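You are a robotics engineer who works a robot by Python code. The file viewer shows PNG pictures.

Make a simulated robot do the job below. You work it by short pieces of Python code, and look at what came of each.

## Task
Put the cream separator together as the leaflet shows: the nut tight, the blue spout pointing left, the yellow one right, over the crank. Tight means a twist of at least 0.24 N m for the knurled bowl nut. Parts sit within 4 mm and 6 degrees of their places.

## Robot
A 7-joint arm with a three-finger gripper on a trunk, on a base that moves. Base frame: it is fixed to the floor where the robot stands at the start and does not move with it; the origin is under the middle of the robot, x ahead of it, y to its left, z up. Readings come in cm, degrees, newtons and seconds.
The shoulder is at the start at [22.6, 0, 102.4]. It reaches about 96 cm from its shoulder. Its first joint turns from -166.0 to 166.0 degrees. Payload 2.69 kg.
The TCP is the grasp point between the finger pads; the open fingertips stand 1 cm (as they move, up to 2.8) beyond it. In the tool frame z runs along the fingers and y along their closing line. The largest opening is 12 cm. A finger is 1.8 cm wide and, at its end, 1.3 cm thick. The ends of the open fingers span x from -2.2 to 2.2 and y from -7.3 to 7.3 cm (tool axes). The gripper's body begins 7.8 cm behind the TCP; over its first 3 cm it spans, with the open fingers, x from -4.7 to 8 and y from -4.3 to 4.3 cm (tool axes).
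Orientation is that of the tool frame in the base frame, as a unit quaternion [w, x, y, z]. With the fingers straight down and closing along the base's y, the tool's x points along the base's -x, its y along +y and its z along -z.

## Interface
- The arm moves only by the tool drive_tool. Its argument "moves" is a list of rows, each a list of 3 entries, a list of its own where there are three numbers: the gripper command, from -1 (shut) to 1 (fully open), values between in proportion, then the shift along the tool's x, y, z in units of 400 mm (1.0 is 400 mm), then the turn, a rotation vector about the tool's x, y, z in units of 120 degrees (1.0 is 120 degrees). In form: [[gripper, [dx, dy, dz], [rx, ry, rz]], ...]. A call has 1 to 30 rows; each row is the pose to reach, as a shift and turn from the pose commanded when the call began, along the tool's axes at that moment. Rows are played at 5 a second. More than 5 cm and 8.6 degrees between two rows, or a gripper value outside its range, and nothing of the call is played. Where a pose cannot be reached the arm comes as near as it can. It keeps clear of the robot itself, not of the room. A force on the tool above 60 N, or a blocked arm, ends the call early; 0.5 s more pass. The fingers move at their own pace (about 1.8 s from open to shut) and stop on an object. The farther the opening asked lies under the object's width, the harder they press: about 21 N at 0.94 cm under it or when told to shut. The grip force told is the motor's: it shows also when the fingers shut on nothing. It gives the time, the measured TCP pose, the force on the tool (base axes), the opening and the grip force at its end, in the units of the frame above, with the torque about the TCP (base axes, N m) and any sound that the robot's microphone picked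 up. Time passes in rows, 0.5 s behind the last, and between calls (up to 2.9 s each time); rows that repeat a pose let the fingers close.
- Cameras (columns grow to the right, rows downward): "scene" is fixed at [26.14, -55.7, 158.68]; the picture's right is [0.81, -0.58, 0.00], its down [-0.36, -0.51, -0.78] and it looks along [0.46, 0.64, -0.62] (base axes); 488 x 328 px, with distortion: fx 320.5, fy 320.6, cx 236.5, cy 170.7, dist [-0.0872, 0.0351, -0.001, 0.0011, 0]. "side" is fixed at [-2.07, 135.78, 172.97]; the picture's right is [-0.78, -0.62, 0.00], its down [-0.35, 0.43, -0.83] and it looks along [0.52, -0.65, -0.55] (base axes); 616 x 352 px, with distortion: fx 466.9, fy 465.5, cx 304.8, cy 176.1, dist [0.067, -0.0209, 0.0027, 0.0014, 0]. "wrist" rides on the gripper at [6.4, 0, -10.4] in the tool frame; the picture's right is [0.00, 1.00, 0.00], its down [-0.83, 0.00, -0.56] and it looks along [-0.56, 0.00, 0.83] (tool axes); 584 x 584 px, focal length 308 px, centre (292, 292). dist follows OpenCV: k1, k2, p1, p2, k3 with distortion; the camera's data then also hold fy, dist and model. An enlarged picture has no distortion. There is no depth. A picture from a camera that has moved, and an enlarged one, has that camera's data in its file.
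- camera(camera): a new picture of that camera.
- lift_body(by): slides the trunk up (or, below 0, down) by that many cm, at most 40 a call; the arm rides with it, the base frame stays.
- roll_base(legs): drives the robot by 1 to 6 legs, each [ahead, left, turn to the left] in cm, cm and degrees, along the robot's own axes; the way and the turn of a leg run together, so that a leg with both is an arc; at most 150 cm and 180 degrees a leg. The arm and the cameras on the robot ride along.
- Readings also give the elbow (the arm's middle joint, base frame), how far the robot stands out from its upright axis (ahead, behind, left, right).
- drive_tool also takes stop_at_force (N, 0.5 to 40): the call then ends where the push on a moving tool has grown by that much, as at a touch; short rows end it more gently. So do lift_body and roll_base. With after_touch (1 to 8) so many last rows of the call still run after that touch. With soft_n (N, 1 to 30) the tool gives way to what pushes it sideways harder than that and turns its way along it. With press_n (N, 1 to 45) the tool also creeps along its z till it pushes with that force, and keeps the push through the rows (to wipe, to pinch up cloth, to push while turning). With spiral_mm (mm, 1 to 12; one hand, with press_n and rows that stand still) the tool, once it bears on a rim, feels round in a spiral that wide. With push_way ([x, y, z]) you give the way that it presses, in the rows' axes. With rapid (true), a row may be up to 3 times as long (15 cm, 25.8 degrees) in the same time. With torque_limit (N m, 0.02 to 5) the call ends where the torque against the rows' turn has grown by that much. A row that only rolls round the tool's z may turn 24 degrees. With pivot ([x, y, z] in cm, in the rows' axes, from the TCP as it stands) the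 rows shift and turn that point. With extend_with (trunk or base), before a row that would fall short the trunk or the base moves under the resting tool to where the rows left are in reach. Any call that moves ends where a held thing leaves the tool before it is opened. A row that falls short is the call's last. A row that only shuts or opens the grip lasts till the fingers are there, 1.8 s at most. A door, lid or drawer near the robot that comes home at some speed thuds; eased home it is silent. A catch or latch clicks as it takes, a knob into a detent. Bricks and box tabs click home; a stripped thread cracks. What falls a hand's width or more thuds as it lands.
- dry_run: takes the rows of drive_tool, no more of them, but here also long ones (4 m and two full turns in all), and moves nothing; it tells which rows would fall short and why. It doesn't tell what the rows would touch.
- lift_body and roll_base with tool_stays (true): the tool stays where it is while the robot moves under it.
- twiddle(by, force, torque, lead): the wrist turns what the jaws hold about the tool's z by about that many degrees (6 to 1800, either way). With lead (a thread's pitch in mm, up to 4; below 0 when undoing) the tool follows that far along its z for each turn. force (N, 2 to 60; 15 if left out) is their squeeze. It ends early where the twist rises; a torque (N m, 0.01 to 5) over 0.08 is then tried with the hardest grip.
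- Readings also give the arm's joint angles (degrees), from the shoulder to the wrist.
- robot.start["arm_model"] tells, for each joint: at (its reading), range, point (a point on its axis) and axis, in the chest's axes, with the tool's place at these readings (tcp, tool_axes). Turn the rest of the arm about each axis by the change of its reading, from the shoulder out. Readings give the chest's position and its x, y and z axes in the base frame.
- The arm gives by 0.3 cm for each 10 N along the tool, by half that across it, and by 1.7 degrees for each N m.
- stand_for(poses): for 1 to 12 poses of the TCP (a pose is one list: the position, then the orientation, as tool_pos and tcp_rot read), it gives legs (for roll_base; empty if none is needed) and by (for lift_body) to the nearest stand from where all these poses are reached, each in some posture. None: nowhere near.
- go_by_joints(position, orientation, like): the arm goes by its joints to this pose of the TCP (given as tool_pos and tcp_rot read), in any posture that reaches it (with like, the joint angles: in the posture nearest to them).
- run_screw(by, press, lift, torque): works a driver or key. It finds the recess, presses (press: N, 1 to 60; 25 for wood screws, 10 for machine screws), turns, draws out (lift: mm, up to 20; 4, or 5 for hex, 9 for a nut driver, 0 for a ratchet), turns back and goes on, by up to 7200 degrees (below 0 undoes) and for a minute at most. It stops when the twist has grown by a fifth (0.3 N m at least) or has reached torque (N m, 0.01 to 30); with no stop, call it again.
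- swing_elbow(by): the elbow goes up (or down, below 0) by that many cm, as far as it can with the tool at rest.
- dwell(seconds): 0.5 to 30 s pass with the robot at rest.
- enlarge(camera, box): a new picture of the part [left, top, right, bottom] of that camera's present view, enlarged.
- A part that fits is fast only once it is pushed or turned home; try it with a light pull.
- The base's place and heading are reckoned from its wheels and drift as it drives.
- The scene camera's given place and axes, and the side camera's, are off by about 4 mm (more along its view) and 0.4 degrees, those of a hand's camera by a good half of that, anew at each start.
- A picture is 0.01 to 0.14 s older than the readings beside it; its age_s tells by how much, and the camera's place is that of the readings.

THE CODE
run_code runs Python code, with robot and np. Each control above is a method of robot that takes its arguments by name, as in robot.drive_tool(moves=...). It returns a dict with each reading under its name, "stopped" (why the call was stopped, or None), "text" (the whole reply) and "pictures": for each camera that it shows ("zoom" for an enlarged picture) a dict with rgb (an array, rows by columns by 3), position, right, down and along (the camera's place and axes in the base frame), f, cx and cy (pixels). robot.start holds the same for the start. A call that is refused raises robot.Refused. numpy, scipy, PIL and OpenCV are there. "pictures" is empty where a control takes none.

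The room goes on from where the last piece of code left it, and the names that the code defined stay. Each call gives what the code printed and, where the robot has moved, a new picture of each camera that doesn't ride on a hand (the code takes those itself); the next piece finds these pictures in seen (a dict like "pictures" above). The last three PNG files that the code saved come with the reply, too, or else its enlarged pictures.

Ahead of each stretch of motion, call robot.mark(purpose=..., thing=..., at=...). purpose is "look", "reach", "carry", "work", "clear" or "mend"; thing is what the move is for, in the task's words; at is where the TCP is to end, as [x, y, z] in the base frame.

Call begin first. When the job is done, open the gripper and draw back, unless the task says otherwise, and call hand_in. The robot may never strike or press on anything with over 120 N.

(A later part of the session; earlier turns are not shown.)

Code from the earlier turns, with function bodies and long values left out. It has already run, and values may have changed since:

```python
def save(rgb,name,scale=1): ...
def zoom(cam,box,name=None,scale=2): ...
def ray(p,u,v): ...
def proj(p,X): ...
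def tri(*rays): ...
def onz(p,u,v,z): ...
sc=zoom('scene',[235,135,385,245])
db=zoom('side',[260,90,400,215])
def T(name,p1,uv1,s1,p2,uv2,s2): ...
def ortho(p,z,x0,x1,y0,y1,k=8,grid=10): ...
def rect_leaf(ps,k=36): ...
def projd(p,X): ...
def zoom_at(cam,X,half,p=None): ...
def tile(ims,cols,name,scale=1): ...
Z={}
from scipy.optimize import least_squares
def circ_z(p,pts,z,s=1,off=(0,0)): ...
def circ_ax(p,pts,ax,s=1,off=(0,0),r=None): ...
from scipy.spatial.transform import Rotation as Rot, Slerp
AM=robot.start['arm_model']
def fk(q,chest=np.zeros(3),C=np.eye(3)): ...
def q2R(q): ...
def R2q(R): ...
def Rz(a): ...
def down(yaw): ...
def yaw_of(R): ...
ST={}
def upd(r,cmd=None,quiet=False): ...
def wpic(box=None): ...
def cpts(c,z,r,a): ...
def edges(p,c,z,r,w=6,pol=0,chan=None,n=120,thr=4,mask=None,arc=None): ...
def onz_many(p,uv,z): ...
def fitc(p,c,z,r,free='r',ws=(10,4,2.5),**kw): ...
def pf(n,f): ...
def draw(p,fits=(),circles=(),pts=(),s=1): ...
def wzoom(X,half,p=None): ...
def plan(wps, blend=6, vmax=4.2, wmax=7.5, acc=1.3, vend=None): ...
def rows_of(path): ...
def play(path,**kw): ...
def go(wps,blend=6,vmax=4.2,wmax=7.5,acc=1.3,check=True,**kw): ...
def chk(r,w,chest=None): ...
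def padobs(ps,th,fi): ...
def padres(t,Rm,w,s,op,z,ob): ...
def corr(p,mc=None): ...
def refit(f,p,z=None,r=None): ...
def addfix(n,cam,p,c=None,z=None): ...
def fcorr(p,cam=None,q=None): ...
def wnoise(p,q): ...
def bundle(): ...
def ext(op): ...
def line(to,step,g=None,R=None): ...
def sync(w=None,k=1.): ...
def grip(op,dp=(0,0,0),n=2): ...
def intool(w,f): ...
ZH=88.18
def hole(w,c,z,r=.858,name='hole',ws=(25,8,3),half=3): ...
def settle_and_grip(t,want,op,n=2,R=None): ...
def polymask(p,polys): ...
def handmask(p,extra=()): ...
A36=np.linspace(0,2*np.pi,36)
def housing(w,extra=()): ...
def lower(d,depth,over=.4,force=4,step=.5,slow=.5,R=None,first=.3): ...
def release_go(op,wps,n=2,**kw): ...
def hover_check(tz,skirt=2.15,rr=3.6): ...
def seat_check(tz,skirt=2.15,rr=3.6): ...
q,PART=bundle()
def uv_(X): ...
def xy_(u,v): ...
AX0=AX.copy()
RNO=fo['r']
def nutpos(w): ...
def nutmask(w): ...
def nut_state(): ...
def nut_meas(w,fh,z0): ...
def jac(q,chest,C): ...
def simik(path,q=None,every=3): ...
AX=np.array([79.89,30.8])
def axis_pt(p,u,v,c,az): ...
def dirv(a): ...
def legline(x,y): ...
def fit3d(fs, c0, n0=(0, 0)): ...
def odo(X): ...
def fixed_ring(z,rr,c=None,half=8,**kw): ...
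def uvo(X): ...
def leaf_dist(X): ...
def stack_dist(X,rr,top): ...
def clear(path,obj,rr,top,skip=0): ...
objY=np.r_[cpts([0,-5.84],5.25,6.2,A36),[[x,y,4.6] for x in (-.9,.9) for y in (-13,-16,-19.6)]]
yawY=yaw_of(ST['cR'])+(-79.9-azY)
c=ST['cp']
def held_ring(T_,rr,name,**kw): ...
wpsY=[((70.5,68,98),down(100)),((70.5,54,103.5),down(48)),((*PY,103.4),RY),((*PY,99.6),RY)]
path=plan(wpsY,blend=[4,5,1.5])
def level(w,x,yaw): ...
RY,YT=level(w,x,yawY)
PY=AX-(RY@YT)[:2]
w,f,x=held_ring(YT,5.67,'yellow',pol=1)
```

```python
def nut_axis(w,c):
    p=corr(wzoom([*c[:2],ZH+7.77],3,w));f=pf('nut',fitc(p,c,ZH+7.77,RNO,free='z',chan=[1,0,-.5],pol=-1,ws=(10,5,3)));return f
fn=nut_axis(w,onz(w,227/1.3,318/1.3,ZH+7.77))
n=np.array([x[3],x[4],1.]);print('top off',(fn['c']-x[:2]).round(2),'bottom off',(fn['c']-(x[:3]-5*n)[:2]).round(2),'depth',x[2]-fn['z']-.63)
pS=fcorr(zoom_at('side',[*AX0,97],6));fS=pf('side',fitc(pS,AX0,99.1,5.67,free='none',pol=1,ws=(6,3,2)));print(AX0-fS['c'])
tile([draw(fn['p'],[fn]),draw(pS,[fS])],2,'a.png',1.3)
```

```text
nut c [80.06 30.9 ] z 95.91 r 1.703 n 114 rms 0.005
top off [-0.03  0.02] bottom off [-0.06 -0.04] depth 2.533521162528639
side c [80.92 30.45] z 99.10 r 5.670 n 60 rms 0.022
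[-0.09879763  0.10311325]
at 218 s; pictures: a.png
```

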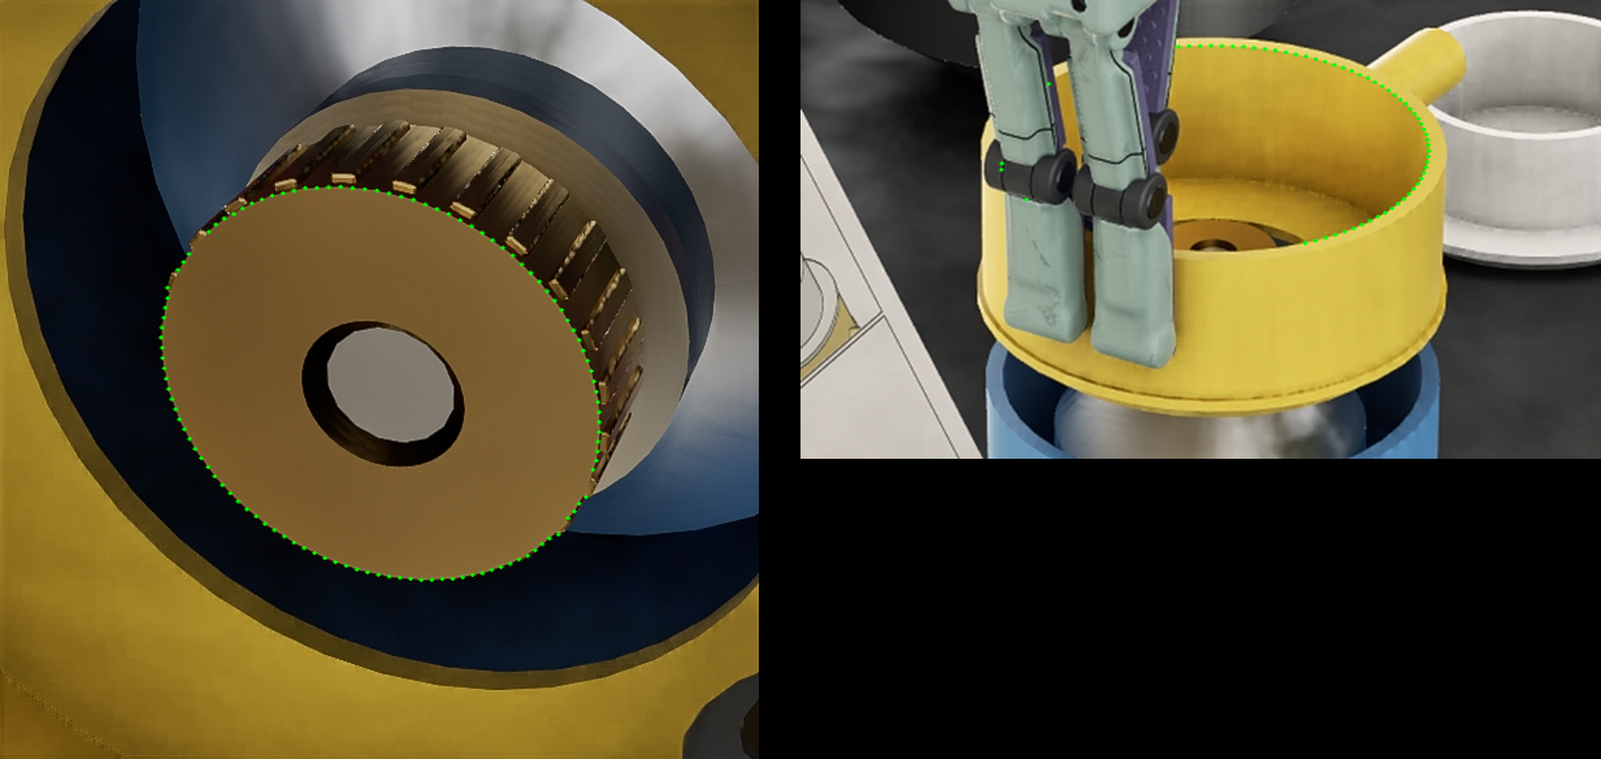

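```python
def untilt(w,x,k=1.):
    # turn the commanded pose about the held ring's centre so that its axis stands upright
    dR=Rot.from_rotvec(k*np.cross([x[3],x[4],1.],[0,0,1])).as_matrix();a=w['cp']-x[:3]
    return dR@a-a,dR@ST['cR']
dp,R=untilt(w,x,.9)
r=lower(fn['c']-x[:2]+dp[:2],x[2]-fn['z']-.63-dp[2],over=.5,force=3,slow=.9,R=R)
w,f,x=held_ring(YT,5.67,'yellow',pol=1);fn=nut_axis(w,fn['c']);print((x[:2]-fn['c']).round(2),x[2]-fn['z'])
tile([draw(w,[f],s=1.3),draw(zoom_at('side',[*AX0,93],7),s=1.5)],2,'a.png')
```

```text
t 220.9 stop stopped in row 11: the force on the tool changed by as much as was asked; the commanded pose now lies on the row's line, as far along as the tool got pos [78.85, 36.61, 96.85] yaw 10.3 z [ 0.0043 -0.0257 -0.9997] F [-0.8, 0.1, -0.4] T [0.07, 0.02, -0.01] open 0.42 19.4
  q [50.2, 108.2, -66.8, 127.6, 118.4, -97.6, 82.2] elbow [77.28, 1.64, 114.71] base [27.19, 16.83, 9.9] chest [39.64, 19.19, 102.35]
   {"joints allow a turn about the tool's z of": [90.0, -260.0], 'stops so far': 1, 'stopped in row 11': "the force on the tool changed by as much as was asked; the commanded pose now lies on the row's line, as far along as the tool got"}
  sync [ 0.07  0.11 -0.04] [ 0.05  0.08 -0.02] cam tcp [78.92 36.72 96.81] z [ 0.0029 -0.0248 -0.9997]
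yellow c [79.99 30.93] z 96.69 r 5.670 n 125 rms 0.007
  in tool [-0.01 -5.88  0.26]
3d centre [79.99 30.94 96.69] tilt deg [0.03 0.15] rms 0.006
nut c [79.86 30.94] z 96.12 r 1.703 n 48 rms 0.007
[ 0.13 -0.01] 0.5652305569482365
at 221 s; pictures: scene, side, a.png
```

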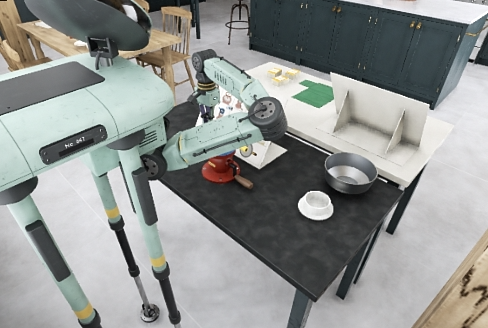

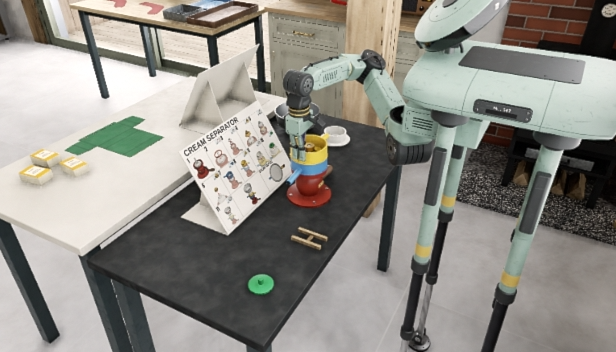

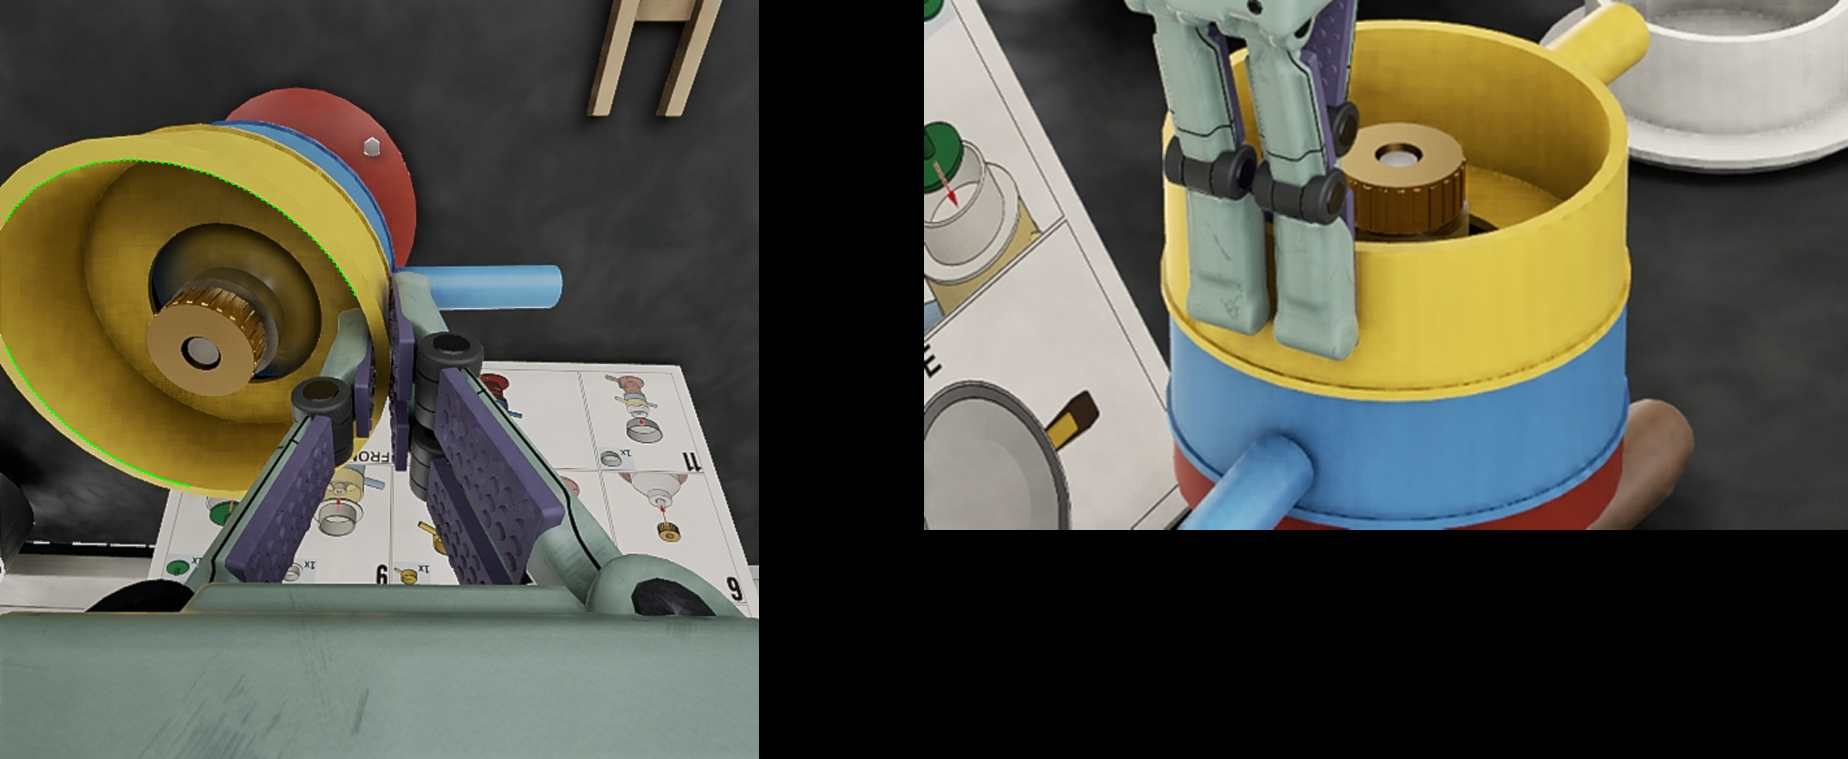

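```python
robot.mark(purpose='clear',thing='yellow spout',at=list(ST['p']))
r=grip(2.2,n=1);w=sync(None,.5)
CW=odo(PART['white'][:3]);c=ST['cp']
robot.mark(purpose='reach',thing='white float chamber',at=[*CW[:2],80.2])
wps=[((c[0],c[1],102.3),down(10.2),2.2),((88,12,101),down(15),10.8),((*CW[:2],94),down(20),10.8),((*CW[:2],83.8),down(20),10.8)]
path=plan(wps,blend=[2,6,4]);clear(path,np.array([[0,y,2.] for y in (-6.7,6.7)]),6.2,96.7)
r=go(wps,blend=[2,6,4])
w=sync(None,.5);fW=pf('white',fitc(w,CW,CW[2],4.176,free='z',pol=1,ws=(8,4,2),mask=handmask(w),n=240,thr=2));fW['t']=intool(w,fW);print(fW['t'])
xY,ims=fixed_ring(96.66,5.67,pol=1,half=9)
tile([draw(w,[fW])]+ims,3,'a.png')
```

```text
t 221.6 stop None pos [78.85, 36.61, 96.85] yaw 10.3 z [ 0.0043 -0.0257 -0.9997] F [-0.2, 1.4, 0.9] T [-0.03, 0.04, 0.03] open 2.18 0.1
  q [50.2, 108.2, -66.8, 127.6, 118.4, -97.6, 82.2] elbow [77.28, 1.64, 114.71] base [27.19, 16.83, 9.9] chest [39.64, 19.19, 102.35]
   {'mean force': [-0.1, -0.08, 0.18], "joints allow a turn about the tool's z of": [90.0, -260.0], 'stops so far': 1}
  sync [ 0.04  0.07 -0.03] [ 0.03  0.05 -0.01] cam tcp [78.92 36.73 96.8 ] z [ 0.0029 -0.0248 -0.9997]
leaflet [17.8 18.9 19.5 18.8 18.1 17.3 16.8 16.2 16.5 17.5 18.6 20.  21.9 23.9
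 24.6 24.1 23.8 23.6]
stack [ 0.   0.6  2.6  2.5  2.3  2.1  2.6  4.2  7.7 11.4 15.2 19.  22.7 26.1
 27.9 27.9 27.9 27.9]
t 225.6 stop None pos [95.83, -6.95, 83.73] yaw 19.9 z [-0.0023  0.0016 -1.    ] F [0.1, -0.7, -0.4] T [0.01, 0.0, 0.0] open 10.77 0.1
  q [87.8, 93.4, -86.0, 93.8, 93.7, -93.8, -3.8] elbow [60.34, -13.43, 105.02] base [27.19, 16.83, 9.9] chest [39.64, 19.19, 102.4]
   {"joints allow a turn about the tool's z of": [170.0, -160.0], 'stops so far': 1}
  sync [-0.22 -0.13 -0.08] [ 0.03  0.04 -0.22] cam tcp [95.75 -6.8  83.72] z [-7.e-04  5.e-04 -1.e+00]
white c [95.82 -6.68] z 80.32 r 4.176 n 235 rms 0.008
[-0.10554672  0.09331403  3.3952019 ]
scene c [80.88 30.51] z 96.66 r 5.670 n 115 rms 0.013
side c [80.89 30.6 ] z 96.66 r 5.670 n 115 rms 0.010
3d centre [80.92 30.55 96.63] tilt deg [0.02 0.01] rms 0.012
  rel axis [ 0.09 -0.  ] over housing 8.39 2 cams
at 226 s; pictures: scene, side, a.png
```

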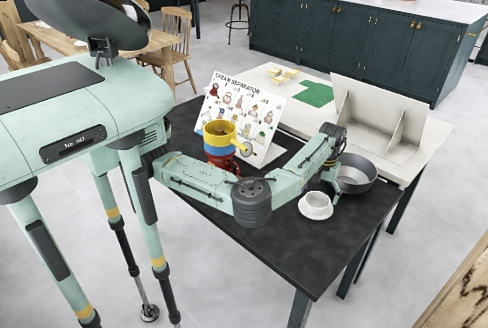

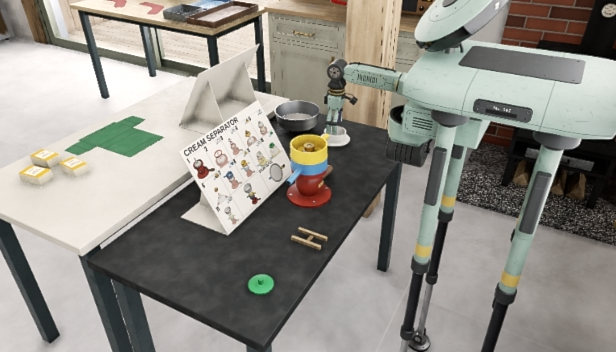

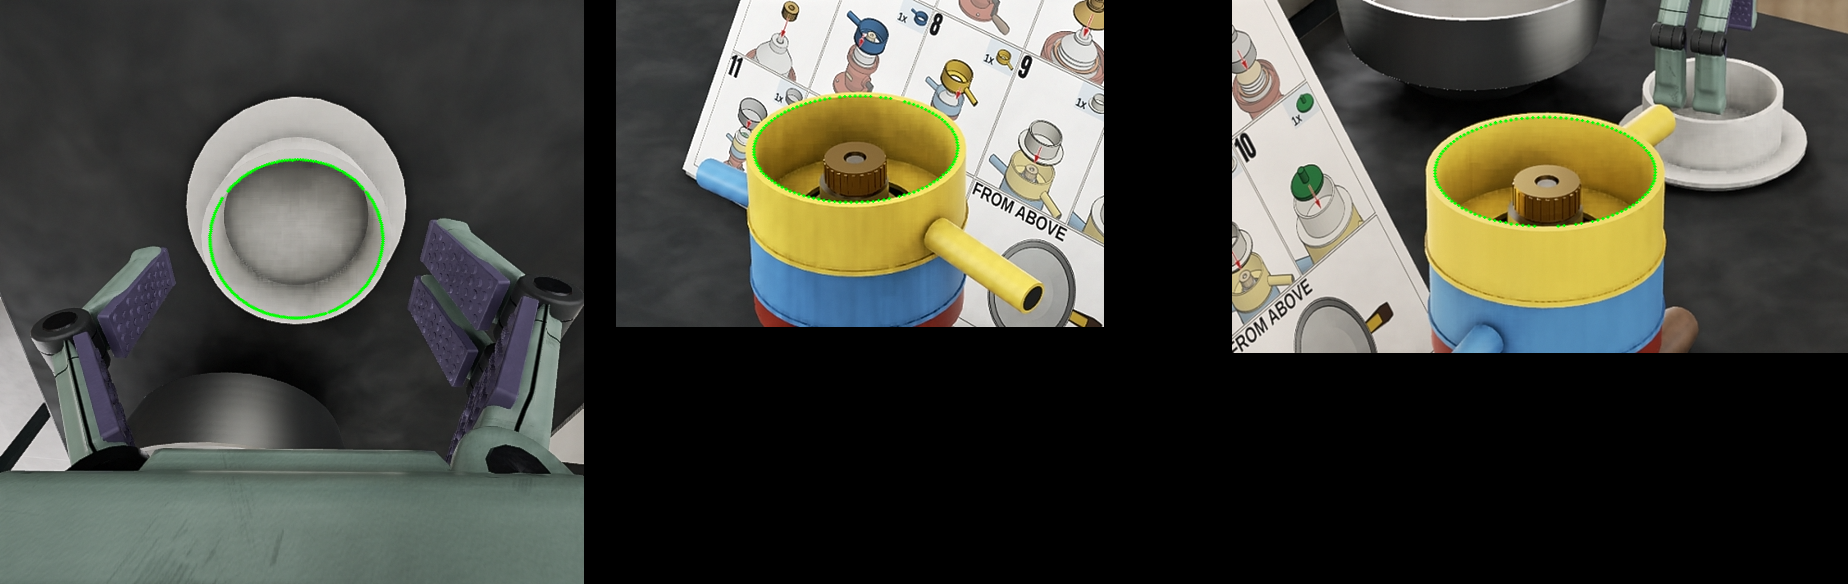

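```python
pa=fcorr(zoom_at('scene',[*AX0,96.66],9));pb=fcorr(zoom_at('side',[*AX0,96.66],9))
ty=T('yellow tip',pa,(1032-616,298),1,pb,(1663-1232,118),1);print(np.degrees(np.arctan2(*(ty[:2]-xY[:2])[::-1])),np.linalg.norm(ty[:2]-xY[:2]))
r=settle_and_grip(fW['t'],[-.03,0,-.1],8.0,R=down(20))
w=sync(None,0);f=pf('white',fitc(w,w['cp'],w['cp'][2]+.1,4.176,free='z',pol=1,ws=(8,4,2),mask=handmask(w),n=240,thr=2));WT=intool(w,f);print(WT)
assert 8.7<r['opening']<9.3
AXY=AX+(xY[:2]-AX0)+[.02,.03];RW=down(50);PW=AXY-(RW@WT)[:2];c=ST['cp']
robot.mark(purpose='carry',thing='white float chamber',at=[*PW,100.3])
wps=[((c[0],c[1],97),down(20)),((89,9,103.6),None),((*PW,103.6),RW),((*PW,102),RW)]
path=plan(wps,blend=[6,5,1]);clear(path,cpts([0,0],4.4,6.25,A36),6.2,96.7)
r=go(wps,blend=[6,5,1])
w,f,x=held_ring(WT,4.176,'white',pol=1,thr=2)
xs,ims=fixed_ring(x[2],4.176,pol=1,half=8,thr=2)
tile([draw(w,[f])]+ims,3,'a.png')
```

```text
yellow tip [83.18 17.17 93.17] [0.02 0.02]
-80.40538905198268 13.573031121896781
t 227.5 stop None pos [95.76, -6.69, 80.37] yaw 19.9 z [-7.0e-04  3.9e-03 -1.0e+00] F [0.6, -0.7, 1.2] T [0.02, -0.03, 0.03] open 9.14 21.1
  q [87.8, 90.4, -88.2, 94.5, 90.6, -91.8, -3.3] elbow [60.15, -13.69, 102.43] base [27.19, 16.83, 9.9] chest [39.64, 19.19, 102.4]
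   {'mean force': [0.21, -0.36, 0.42], "joints allow a turn about the tool's z of": [170.0, -160.0], 'stops so far': 1}
  sync [-0.03 -0.19 -0.01] [ 0.11 -0.01 -0.26] cam tcp [95.86 -6.81 80.25] z [ 2.0e-04  1.9e-03 -1.0e+00]
white c [95.82 -6.79] z 80.34 r 4.176 n 176 rms 0.008
[ 0.02887476  0.03032156 -0.08755446]
leaflet [23.3 23.4 23.7 24.1 23.8 22.  19.9 17.8 16.1 14.8 14.  13.9 14.5 15.2
 15.9 15.9 15.4]
stack [28.3 28.3 28.3 28.3 27.2 24.4 20.8 17.  13.2  9.3  5.6  2.7  2.5  2.5
  2.5  1.8  0.9]
t 231.3 stop None pos [79.95, 30.8, 101.94] yaw 50.1 z [-1.8e-03 -8.0e-04 -1.0e+00] F [0.1, 1.2, -0.2] T [0.03, -0.01, -0.01] open 9.14 21.3
  q [64.4, 114.3, -60.7, 124.9, 126.7, -97.4, 29.1] elbow [70.34, -3.38, 118.56] base [27.19, 16.83, 9.9] chest [39.64, 19.18, 102.39]
   {"joints allow a turn about the tool's z of": [30.0, -210.0], 'stops so far': 1}
  sync [-0.12 -0.02 -0.07] [ 0.11 -0.    0.1 ] cam tcp [ 79.92  30.81 101.93] z [ 1.0e-04  1.8e-03 -1.0e+00]
white c [79.88 30.81] z 102.02 r 4.176 n 177 rms 0.008
  in tool [ 0.03  0.03 -0.09]
3d centre [ 79.88  30.81 102.01] tilt deg [-0.06 -0.03] rms 0.007
scene c [80.87 30.53] z 102.01 r 4.176 n 62 rms 0.010
side c [80.89 30.6 ] z 102.01 r 4.176 n 76 rms 0.008
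3d centre [ 80.9   30.57 101.99] tilt deg [-0.04  0.04] rms 0.012
  rel axis [0.08 0.02] over housing 13.75 2 cams
at 231 s; pictures: scene, side, a.png
```

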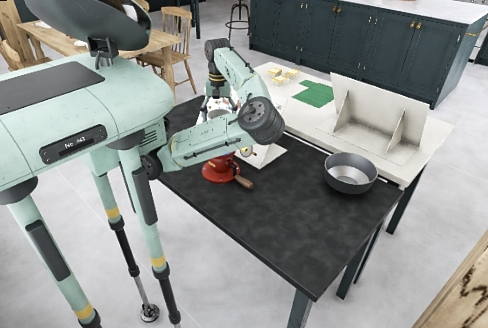

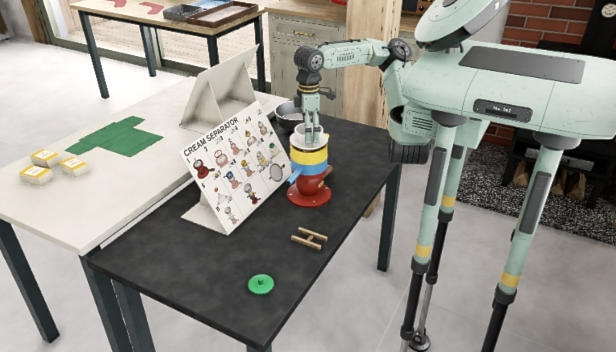

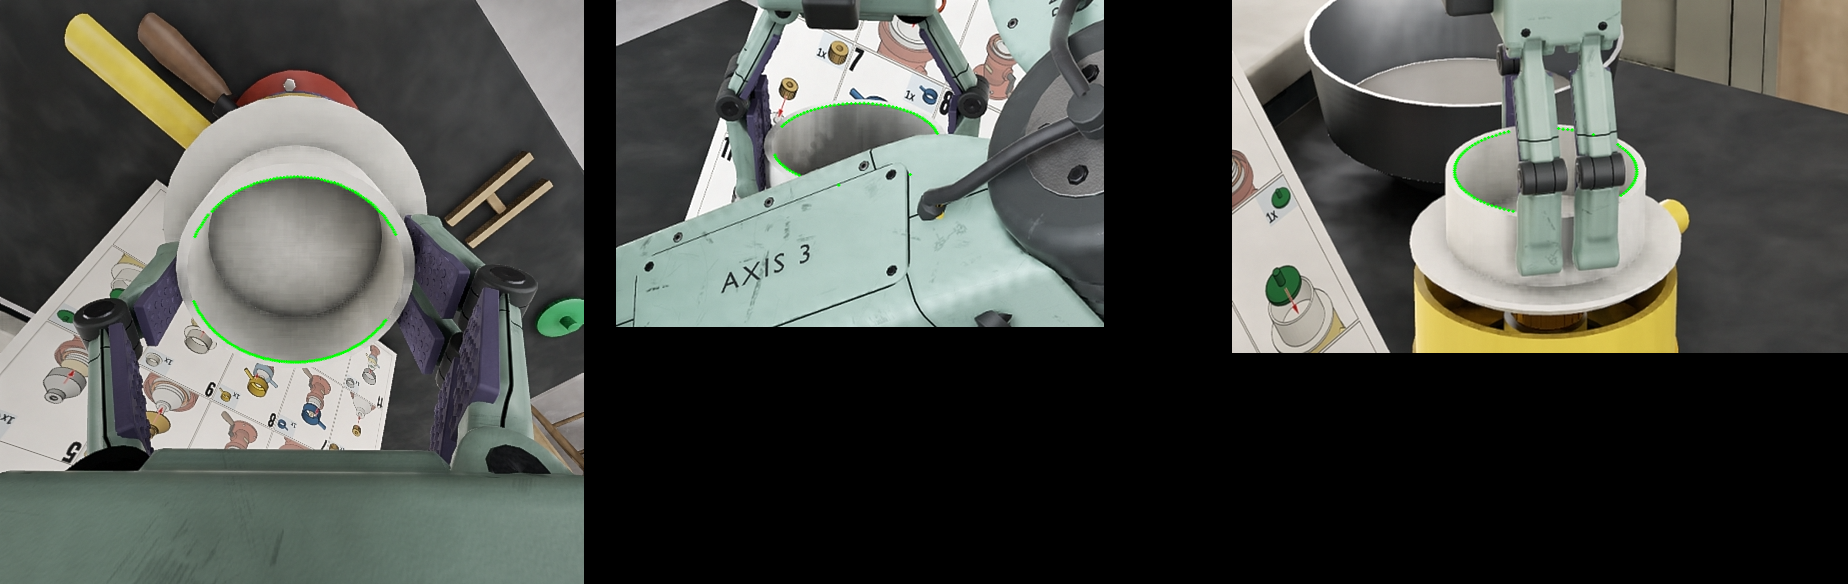

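```python
r=lower([-.02,-.01],1.53,over=.5,force=4,slow=.8,R=RW)
xs,ims=fixed_ring(100.55,4.176,pol=1,half=8,thr=2)
assert xs[2]<100.85
robot.mark(purpose='clear',thing='white float chamber',at=list(ST['p']))
r=grip(10.6,n=1);w=sync(None,.5)
PG=np.array([63.2,72.6]);c=ST['cp']
robot.mark(purpose='reach',thing='green float',at=[*PG,79.7])
wps=[((c[0],c[1],105.5),down(50),10.6),((74,48,103),down(50),3.4),((*PG,95),down(50),3.4),((*PG,85),down(50),3.4)]
path=plan(wps,blend=[2,5,5]);clear(path,np.array([[0,y,2.] for y in (-6.6,-5.2,5.2,6.6)]),4.6,100.5);simik(path)
r=go(wps,blend=[2,5,5])
w=sync(None,.5);fg=pf('green',fitc(w,PG,76.52,3.53,free='z',chan=[-1,1,0],pol=-1,ws=(8,4,2),mask=handmask(w)));print(intool(w,fg))
xW,ims=fixed_ring(100.45,4.176,pol=1,half=9,thr=2)
tile([draw(w,[fg])]+ims,3,'a.png')
```

```text
t 233.8 stop stopped in row 10: the force on the tool changed by as much as was asked; the commanded pose now lies on the row's line, as far along as the tool got pos [79.98, 30.71, 100.38] yaw 50.1 z [-0.0027  0.001  -1.    ] F [-0.6, 0.0, -0.1] T [-0.03, -0.05, 0.05] open 9.14 20.8
  q [64.4, 113.1, -62.3, 126.5, 125.0, -96.2, 29.6] elbow [70.48, -3.62, 118.21] base [27.19, 16.83, 9.9] chest [39.63, 19.19, 102.39]
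   {"joints allow a turn about the tool's z of": [30.0, -210.0], 'stops so far': 1, 'stopped in row 10': "the force on the tool changed by as much as was asked; the commanded pose now lies on the row's line, as far along as the tool got"}
scene c [80.79 30.29] z 100.55 r 4.176 n 51 rms 0.011
side c [80.79 30.69] z 100.55 r 4.176 n 76 rms 0.010
3d centre [ 80.94  30.5  100.42] tilt deg [0.04 0.07] rms 0.014
  rel axis [ 0.11 -0.06] over housing 12.18 2 cams
t 234.6 stop None pos [79.98, 30.71, 100.38] yaw 50.1 z [-0.0027  0.001  -1.    ] F [-0.3, -1.0, -0.5] T [0.01, 0.01, 0.01] open 10.59 0.0
  q [64.4, 113.1, -62.3, 126.6, 125.0, -96.2, 29.6] elbow [70.48, -3.62, 118.21] base [27.19, 16.83, 9.9] chest [39.64, 19.19, 102.39]
   {'mean force': [0.06, 0.08, 0.14], "joints allow a turn about the tool's z of": [30.0, -210.0], 'stops so far': 1}
  sync [ 0.05 -0.03 -0.03] [ 0.11  0.03 -0.03] cam tcp [ 80.03  30.68 100.35] z [-0.0032  0.003  -1.    ]
leaflet [18.1 19.2 20.3 20.6 20.9 21.2 21.5 21.7 22.  22.2 22.5 22.6 22.9 22.5
 21.1 20.1 19.8]
stack [ 0.   0.4  1.8  1.2  2.2  5.4  9.1 13.  16.9 20.7 24.6 28.5 32.1 34.5
 34.7 34.7 34.7]
0 [ 80.  31. 101.] yaw 50 [ 64. 114. -61. 126. 126. -97.  29.] elbow [ 71.  -4. 118.]
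3 [ 78.  37. 105.] yaw 50 [ 55. 121. -61. 121. 131. -95.  36.] elbow [ 73.   2. 123.]
6 [ 74.  49. 102.] yaw 50 [ 34. 129. -72. 117. 133. -86.  47.] elbow [ 76.  13. 126.]
9 [69. 60. 99.] yaw 50 [ 10. 132. -87. 108. 131. -80.  56.] elbow [ 76.  24. 127.]
12 [64. 70. 95.] yaw 50 [ -14.  126. -100.   95.  126.  -79.   62.] elbow [ 75.  36. 123.]
15 [63. 73. 86.] yaw 50 [ -21.  119. -108.   95.  119.  -72.   66.] elbow [ 75.  40. 119.]
16 [63. 73. 85.] yaw 50 [ -21.  119. -109.   95.  119.  -71.   66.] elbow [ 75.  40. 119.]
t 238.4 stop None pos [63.3, 72.75, 84.83] yaw 50.1 z [-0.0011 -0.0071 -1.    ] F [0.3, -0.2, 0.3] T [-0.03, -0.02, 0.02] open 3.38 0.1
  q [-17.7, 102.0, -92.2, 94.6, 102.0, -87.1, 71.3] elbow [78.89, 40.35, 109.82] base [27.19, 16.83, 9.9] chest [39.64, 19.19, 102.37]
   {"joints allow a turn about the tool's z of": [110.0, -240.0], 'stops so far': 1}
  sync [ 0.18  0.2  -0.21] [-0.27  0.08  0.28] cam tcp [63.38 72.8  84.79] z [-0.0014 -0.0047 -1.    ]
green c [63.52 72.8 ] z 76.57 r 3.530 n 83 rms 0.013
[-0.13277861 -0.08917807  8.22254522]
scene c [80.88 30.44] z 100.45 r 4.176 n 103 rms 0.013
side c [80.92 30.52] z 100.45 r 4.176 n 21 rms 0.011
3d centre [ 81.02  30.66 100.3 ] tilt deg [-0.06 -0.05] rms 0.011
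  rel axis [0.2  0.11] over housing 12.06 1 cams
at 238 s; pictures: scene, side, a.png
```

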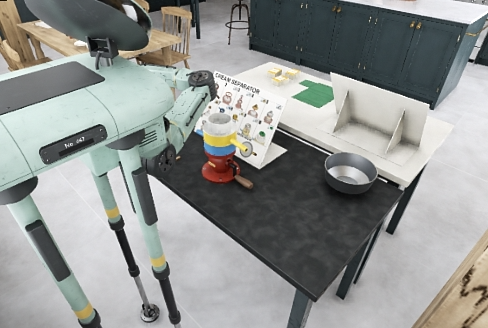

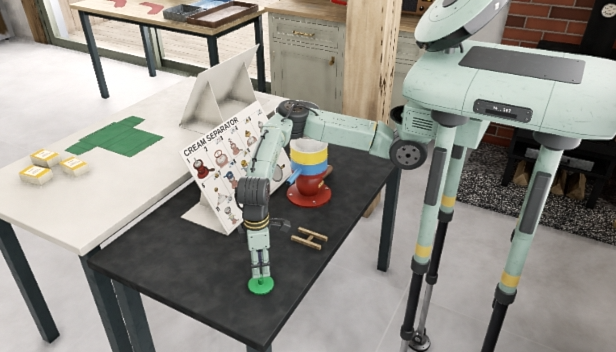

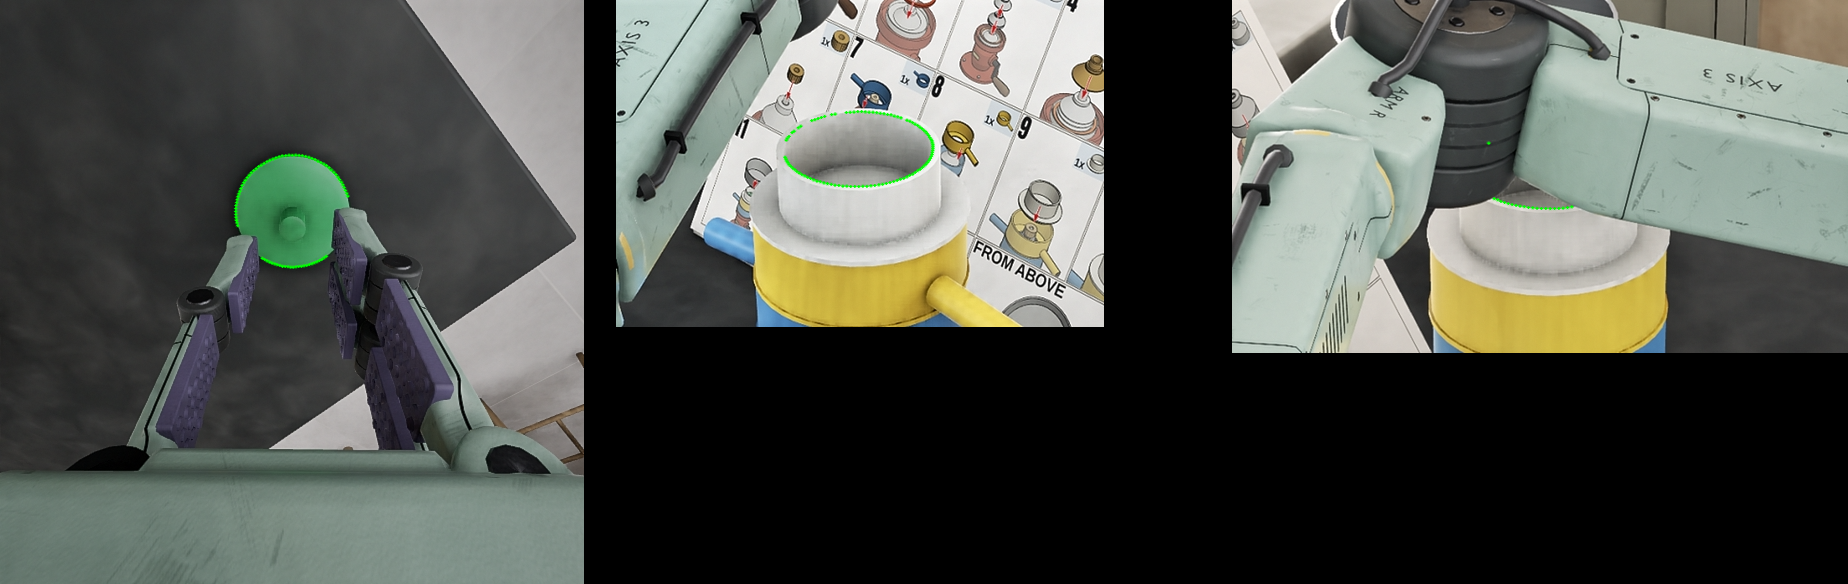

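```python
r=settle_and_grip(intool(w,fg),[0,0.04,3.15],0.3,R=down(50))
def green_held(tz):
    w=sync(None,.4);p=corr(wzoom(w['cp']-[0,0,tz],5,w));f=pf('green',fitc(p,w['cp'],w['cp'][2]-tz,3.53,free='z',chan=[-1,1,0],pol=-1,ws=(10,5,2),mask=handmask(p),n=240));f['t']=intool(w,f);print(f['t']);return w,f
w,f=green_held(3.15);GT=f['t']
assert 1.1<r['opening']<1.8
AXW=AX+[.1,-.03];PGo=AXW-(down(50)@GT)[:2];c=ST['cp']
robot.mark(purpose='carry',thing='green float',at=[*PGo,100.7])
wps=[((c[0],c[1],96),down(50)),((72.5,49,106),None),((*PGo,106.2),down(50)),((*PGo,104.8),down(50))]
path=plan(wps,blend=[6,5,1]);clear(path,cpts([0,0],3.75,3.55,A36),4.6,100.45)
r=go(wps,blend=[6,5,1])
w,f=green_held(GT[2]);p=corr(wzoom([*AXW,100.4],6.5,w))
fw=pf('white',fitc(p,AXW,100.4,4.176,free='z',pol=1,ws=(10,5,2),mask=handmask(p,[cpts(f['c'],f['z'],3.6,A36),cpts(f['c'],f['z']-.6,3.6,A36)]),n=240,thr=2));print(fw['c']-f['c'],f['z']-fw['z'])
xs,ims=fixed_ring(f['z'],3.53,chan=[-1,1,0],half=7,thr=2)
tile([draw(p,[fw])]+ims,3,'a.png')
```

```text
t 240.8 stop None pos [63.45, 72.75, 79.91] yaw 49.5 z [ 0.  0. -1.] F [0.6, 1.6, 3.1] T [0.03, 0.01, -0.02] open 1.39 20.5
  q [-17.7, 98.6, -96.3, 95.4, 98.0, -83.1, 72.3] elbow [79.19, 40.35, 107.39] base [27.19, 16.83, 9.9] chest [39.63, 19.18, 102.31]
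   {'mean force': [-0.04, 0.07, 3.69], "joints allow a turn about the tool's z of": [110.0, -240.0], 'stops so far': 1}
  sync [ 0.06 -0.04 -0.06] [-0.03 -0.02 -0.37] cam tcp [63.54 72.66 79.76] z [ 4.e-04 -6.e-04 -1.e+00]
green c [63.41 72.64] z 76.56 r 3.530 n 68 rms 0.011
[0.09870311 0.08841633 3.2015906 ]
leaflet [20.8 21.  21.9 23.5 24.2 24.  23.6 23.4 23.5 23.5 23.4 23.1 22.6 21.9
 21.1 20.5 19.9 19.4]
stack [34.7 34.7 34.7 34.7 33.1 30.4 27.4 24.2 21.2 17.4 13.4  9.5  5.7  2.3
  1.9  2.   1.5  0.6]
t 244.7 stop None pos [79.97, 30.73, 104.82] yaw 49.8 z [ 1.8e-03  8.0e-04 -1.0e+00] F [-1.1, -0.7, 0.0] T [-0.02, -0.02, -0.01] open 1.39 21.1
  q [59.0, 108.6, -54.9, 121.6, 125.6, -107.3, 34.2] elbow [73.66, -2.35, 115.78] base [27.19, 16.83, 9.9] chest [39.57, 19.29, 102.28]
   {"joints allow a turn about the tool's z of": [60.0, -210.0], 'stops so far': 1}
  sync [-0.17 -0.04  0.12] [-0.07 -0.11 -0.21] cam tcp [ 79.95  30.75 104.92] z [ 0.0019 -0.0013 -1.    ]
green c [79.84 30.75] z 101.67 r 3.530 n 63 rms 0.011
[0.07023452 0.08999511 3.25092842]
white c [79.95 30.76] z 100.54 r 4.176 n 135 rms 0.005
[0.11026902 0.01532429] 1.1299800276025564
scene c [80.78 30.46] z 101.67 r 3.530 n 58 rms 0.021
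side c [80.95 30.43] z 101.67 r 3.530 n 74 rms 0.033
3d centre [ 80.83  30.53 101.68] tilt deg [ 0.27 -1.2 ] rms 0.045
  rel axis [ 0.01 -0.03] over housing 13.44 2 cams
at 245 s; pictures: scene, side, a.png
```

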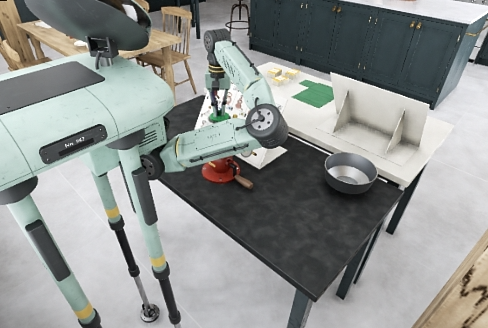

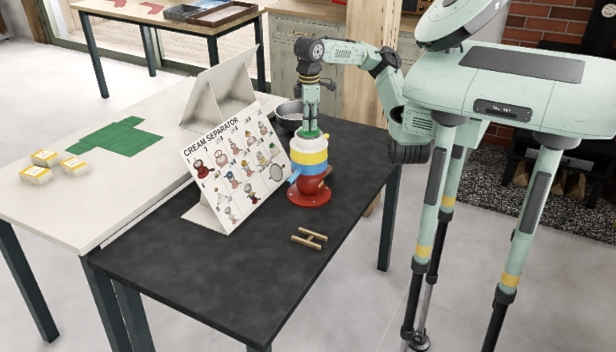

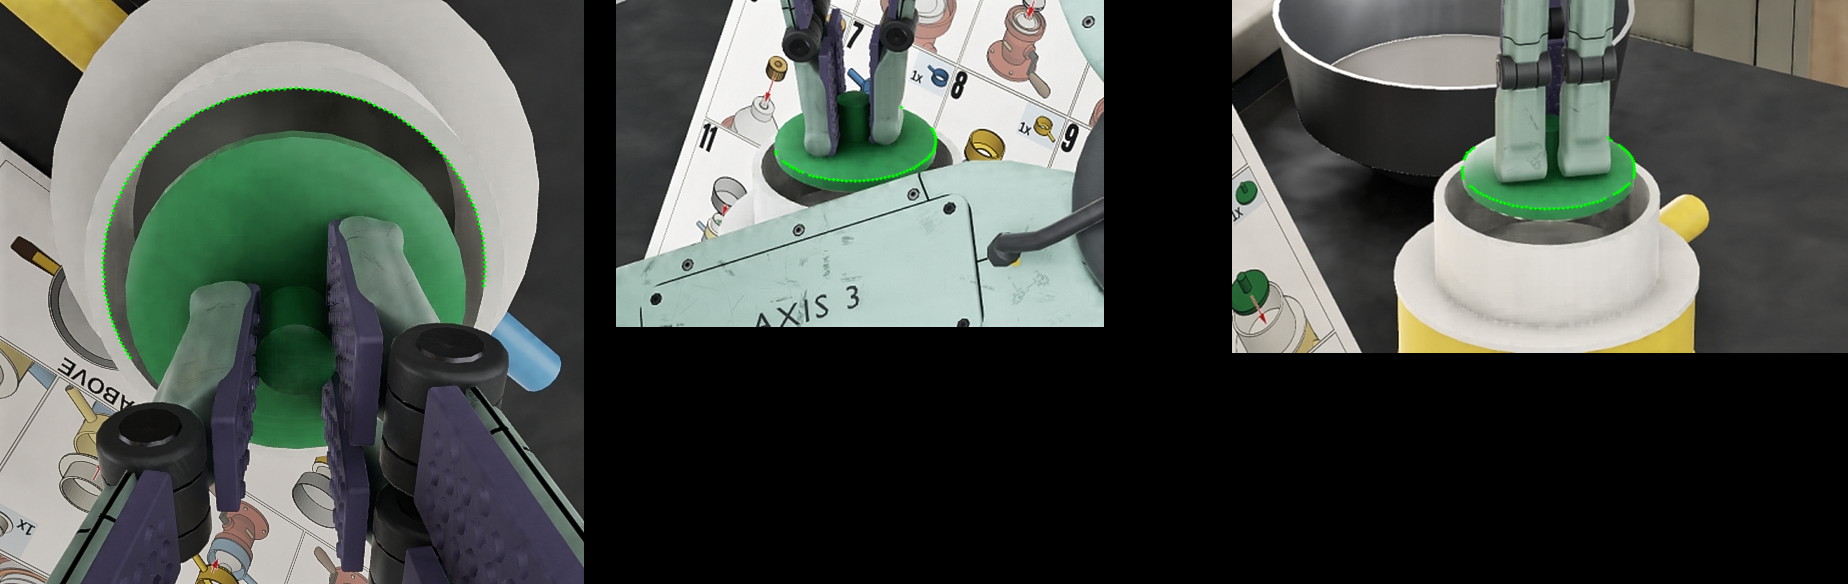

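```python
r=lower([.06,0],4.1,over=.5,force=3.5,slow=.7,R=down(50))
w=sync(None,.3);p=corr(wzoom([*AXW,100.4],6.5,w))
fw=pf('white',fitc(p,AXW,100.4,4.176,free='z',pol=1,ws=(10,5,2),mask=handmask(p),n=240,thr=2));print(w['cp'][2]-GT[2]-fw['z'])
tile([draw(p,[fw]),zoom_at('side',[*AX0,99],6)['rgb']],2,'a.png',1.3)
# the tank, from the fixed cameras
tk=[fcorr(Z['tank']),fcorr(Z['tank2'])]
CT=T('tank',fcorr(sc),(908,245),2.5,fcorr(db),(432,113),2)
for p_,pts,o in [(tk[0],[(162,1205),(608,1275),(330,1107),(440,1373)],(0,1059)),(tk[1],[(1150,1243),(1626,1240),(1388,1138),(1385,1346)],(924,1059))]:
    for z in (84.6,85.): print(z,circ_z(p_,pts,z,1.5,o))
```

```text
t 247.8 stop stopped in row 13: the force on the tool changed by as much as was asked; the commanded pose now lies on the row's line, as far along as the tool got pos [79.99, 30.73, 101.01] yaw 49.8 z [ 1.8e-03  8.0e-04 -1.0e+00] F [-0.1, 0.7, 0.8] T [0.01, 0.02, -0.01] open 1.39 21.2
  q [59.3, 105.2, -58.5, 125.9, 121.6, -104.7, 35.2] elbow [73.93, -3.2, 113.7] base [27.19, 16.83, 9.9] chest [39.56, 19.28, 102.27]
   {"joints allow a turn about the tool's z of": [70.0, -210.0], 'stops so far': 1, 'stopped in row 13': "the force on the tool changed by as much as was asked; the commanded pose now lies on the row's line, as far along as the tool got"}
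  sync [ 0.05 -0.01  0.08] [-0.1   0.01 -0.22] cam tcp [ 80.04  30.72 101.09] z [ 1.6e-03 -9.0e-04 -1.0e+00]
white c [79.97 30.73] z 100.60 r 4.176 n 130 rms 0.005
-2.7113735068897
tank [115.82  -5.5   84.8 ] [0.05 0.05]
84.6 (array([116.25348808,  -4.97809706]), np.float64(9.82820646231495))
85.0 (array([115.76314029,  -5.25443667]), np.float64(9.774940327416909))
84.6 (array([116.32504436,  -6.04149731]), np.float64(9.834611034904956))
85.0 (array([115.78822691,  -5.39957538]), np.float64(9.790047428384327))
at 248 s; pictures: scene, side, a.png
```

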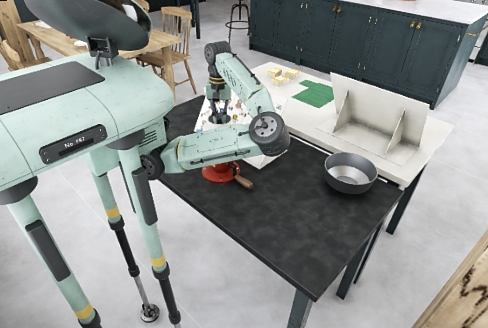

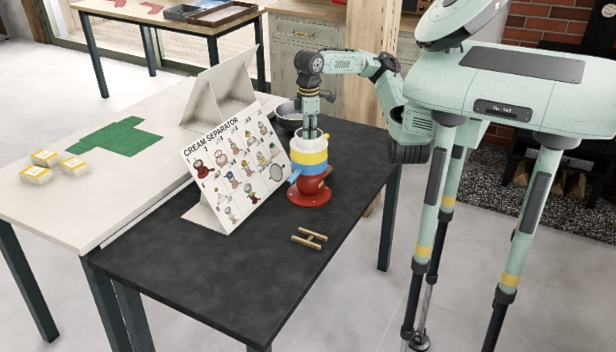

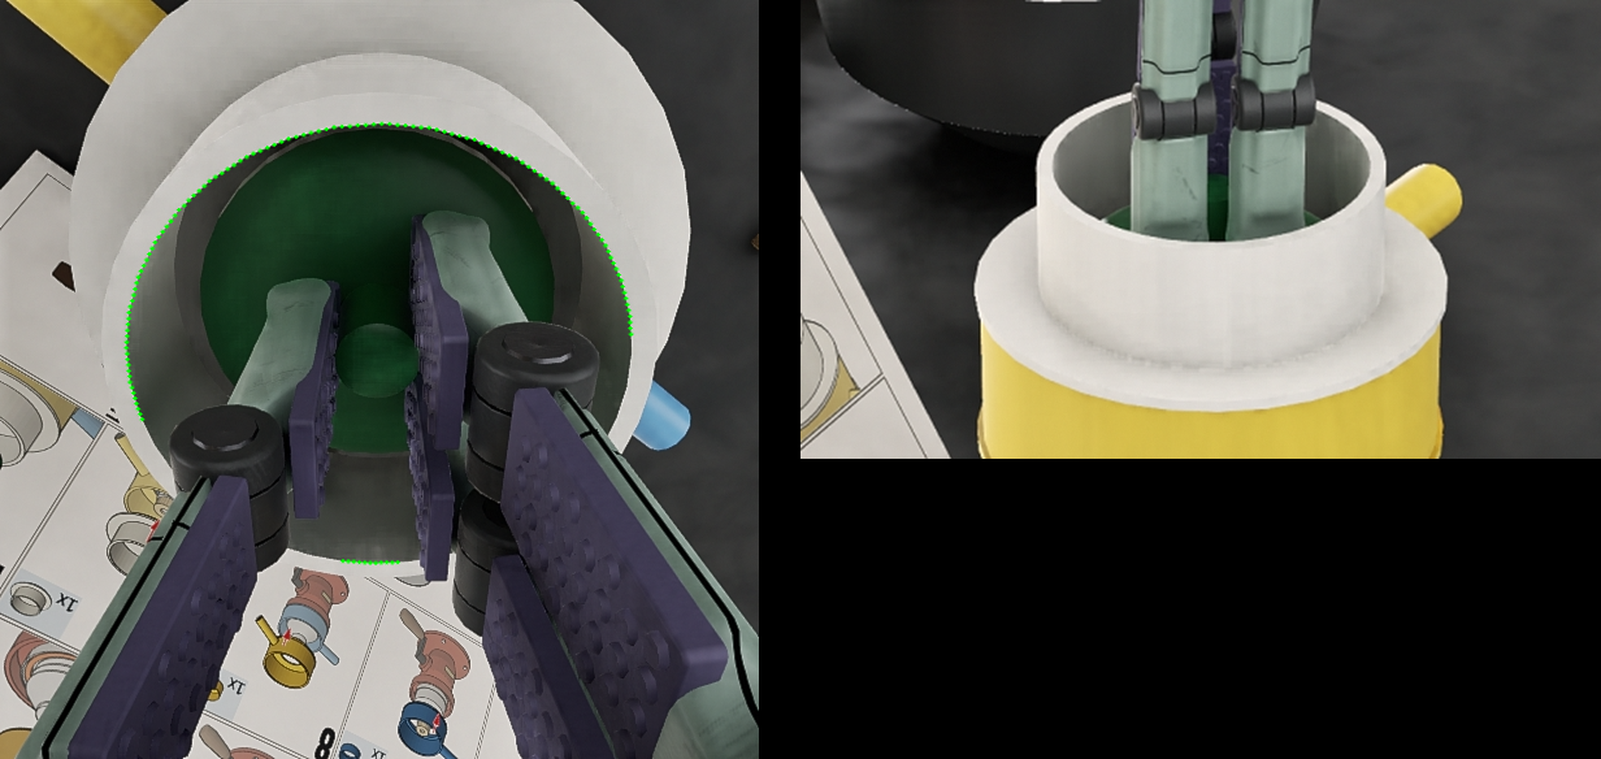

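```python
robot.mark(purpose='clear',thing='green float',at=list(ST['p']))
r=grip(2.6,n=1);w=sync(None,.5)
CT=np.array([115.77,-5.3,85.0]);CTo=odo(CT)
c_,r_=circ_z(tk[0],[(162,1205),(608,1275),(330,1107),(440,1373)],85,1.5,(0,1059));print(circ_ax(tk[0],[(166,1320),(400,1452),(530,1405),(250,1410)],c_,1.5,(0,1059)),circ_ax(tk[0],[(192,1255),(320,1218),(460,1255),(538,1350)],c_,1.5,(0,1059)))
TILT=12.
def tankR(phi): return down(phi-90)@Rot.from_euler('x',TILT,degrees=True).as_matrix()
def tankP(c,phi,rimz,dep=.7): R=tankR(phi);return np.r_[np.array(c[:2])+9.62*dirv(phi),rimz]+dep*R[:,2]
print(tankR(180)[:,2])
chest=np.array(r['chest position']);C=np.array(r['chest axes']).T;lim=np.array(AM['range'])
def ik(p,R,q0,q6=None):
    def res(q):
        a,b,_=fk(q,chest,C);e=np.r_[a-p,Rot.from_matrix(b@R.T).as_rotvec()*30]
        return np.r_[e,.01*((q[1]-124)-(-115-q[5]))] if q6 is None else np.r_[e,.01*(q[5]-q6)]
    s=least_squares(res,q0);return s.x,s.cost
for phi in (100,190,220,240,260,280,300):
    p_=tankP(AXW,phi,111.3);q_,e=ik(p_,tankR(phi),[80,110,-55,120,125,-105,60-(phi-90)]);print(phi,p_.round(1),q_.round(0),round(e,4),fk(q_,chest,C)[2][[3,5]].round(0).tolist())
```

```text
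t 248.6 stop None pos [80.08, 30.74, 100.97] yaw 50.0 z [ 8.0e-04 -1.8e-03 -1.0e+00] F [0.4, 0.1, 1.9] T [0.01, -0.01, 0.0] open 2.57 0.0
  q [59.3, 105.2, -58.4, 125.9, 121.7, -104.9, 34.9] elbow [74.1, -3.04, 113.51] base [27.19, 16.83, 9.9] chest [39.56, 19.27, 102.28]
   {'mean force': [0.3, -0.23, 1.38], "joints allow a turn about the tool's z of": [70.0, -210.0], 'stops so far': 1}
  sync [ 0.06  0.03 -0.08] [-0.05  0.08  0.26] cam tcp [ 80.06  30.76 100.96] z [ 3.e-04 -5.e-04 -1.e+00]
[79.31  8.6 ] [79.49  8.25]
[ 2.07911691e-01 -4.61656692e-17 -9.78147601e-01]
100 [ 78.3  40.1 110.6] [  37.  123.  -62.  107.  130. -114.   82.] 0.0 [[77.0, 10.0, 124.0], [77.0, 45.0, 134.0]]
190 [ 70.7  29.1 110.6] [  70.  115.  -33.  131.  137. -106.   -9.] 0.0 [[67.0, -5.0, 120.0], [66.0, 28.0, 134.0]]
220 [ 72.7  24.7 110.6] [  84.  111.  -35.  130.  138. -102.  -54.] 0.0 [[60.0, -10.0, 118.0], [69.0, 22.0, 134.0]]
240 [ 75.3  22.6 110.6] [  87.  110.  -40.  126.  138. -101.  -82.] 0.0 [[59.0, -11.0, 117.0], [73.0, 18.0, 134.0]]
260 [ 78.3  21.4 110.6] [  86.  111.  -46.  120.  137. -102. -108.] 0.0 [[60.0, -10.0, 117.0], [77.0, 17.0, 134.0]]
280 [ 81.6  21.4 110.6] [  81.  112.  -52.  113.  137. -103. -131.] 0.0 [[62.0, -9.0, 118.0], [82.0, 17.0, 134.0]]
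300 [ 84.7  22.6 110.6] [  75.  115.  -58.  106.  136. -106. -152.] 0.0 [[66.0, -7.0, 119.0], [87.0, 18.0, 134.0]]
at 249 s; pictures: scene, side
```

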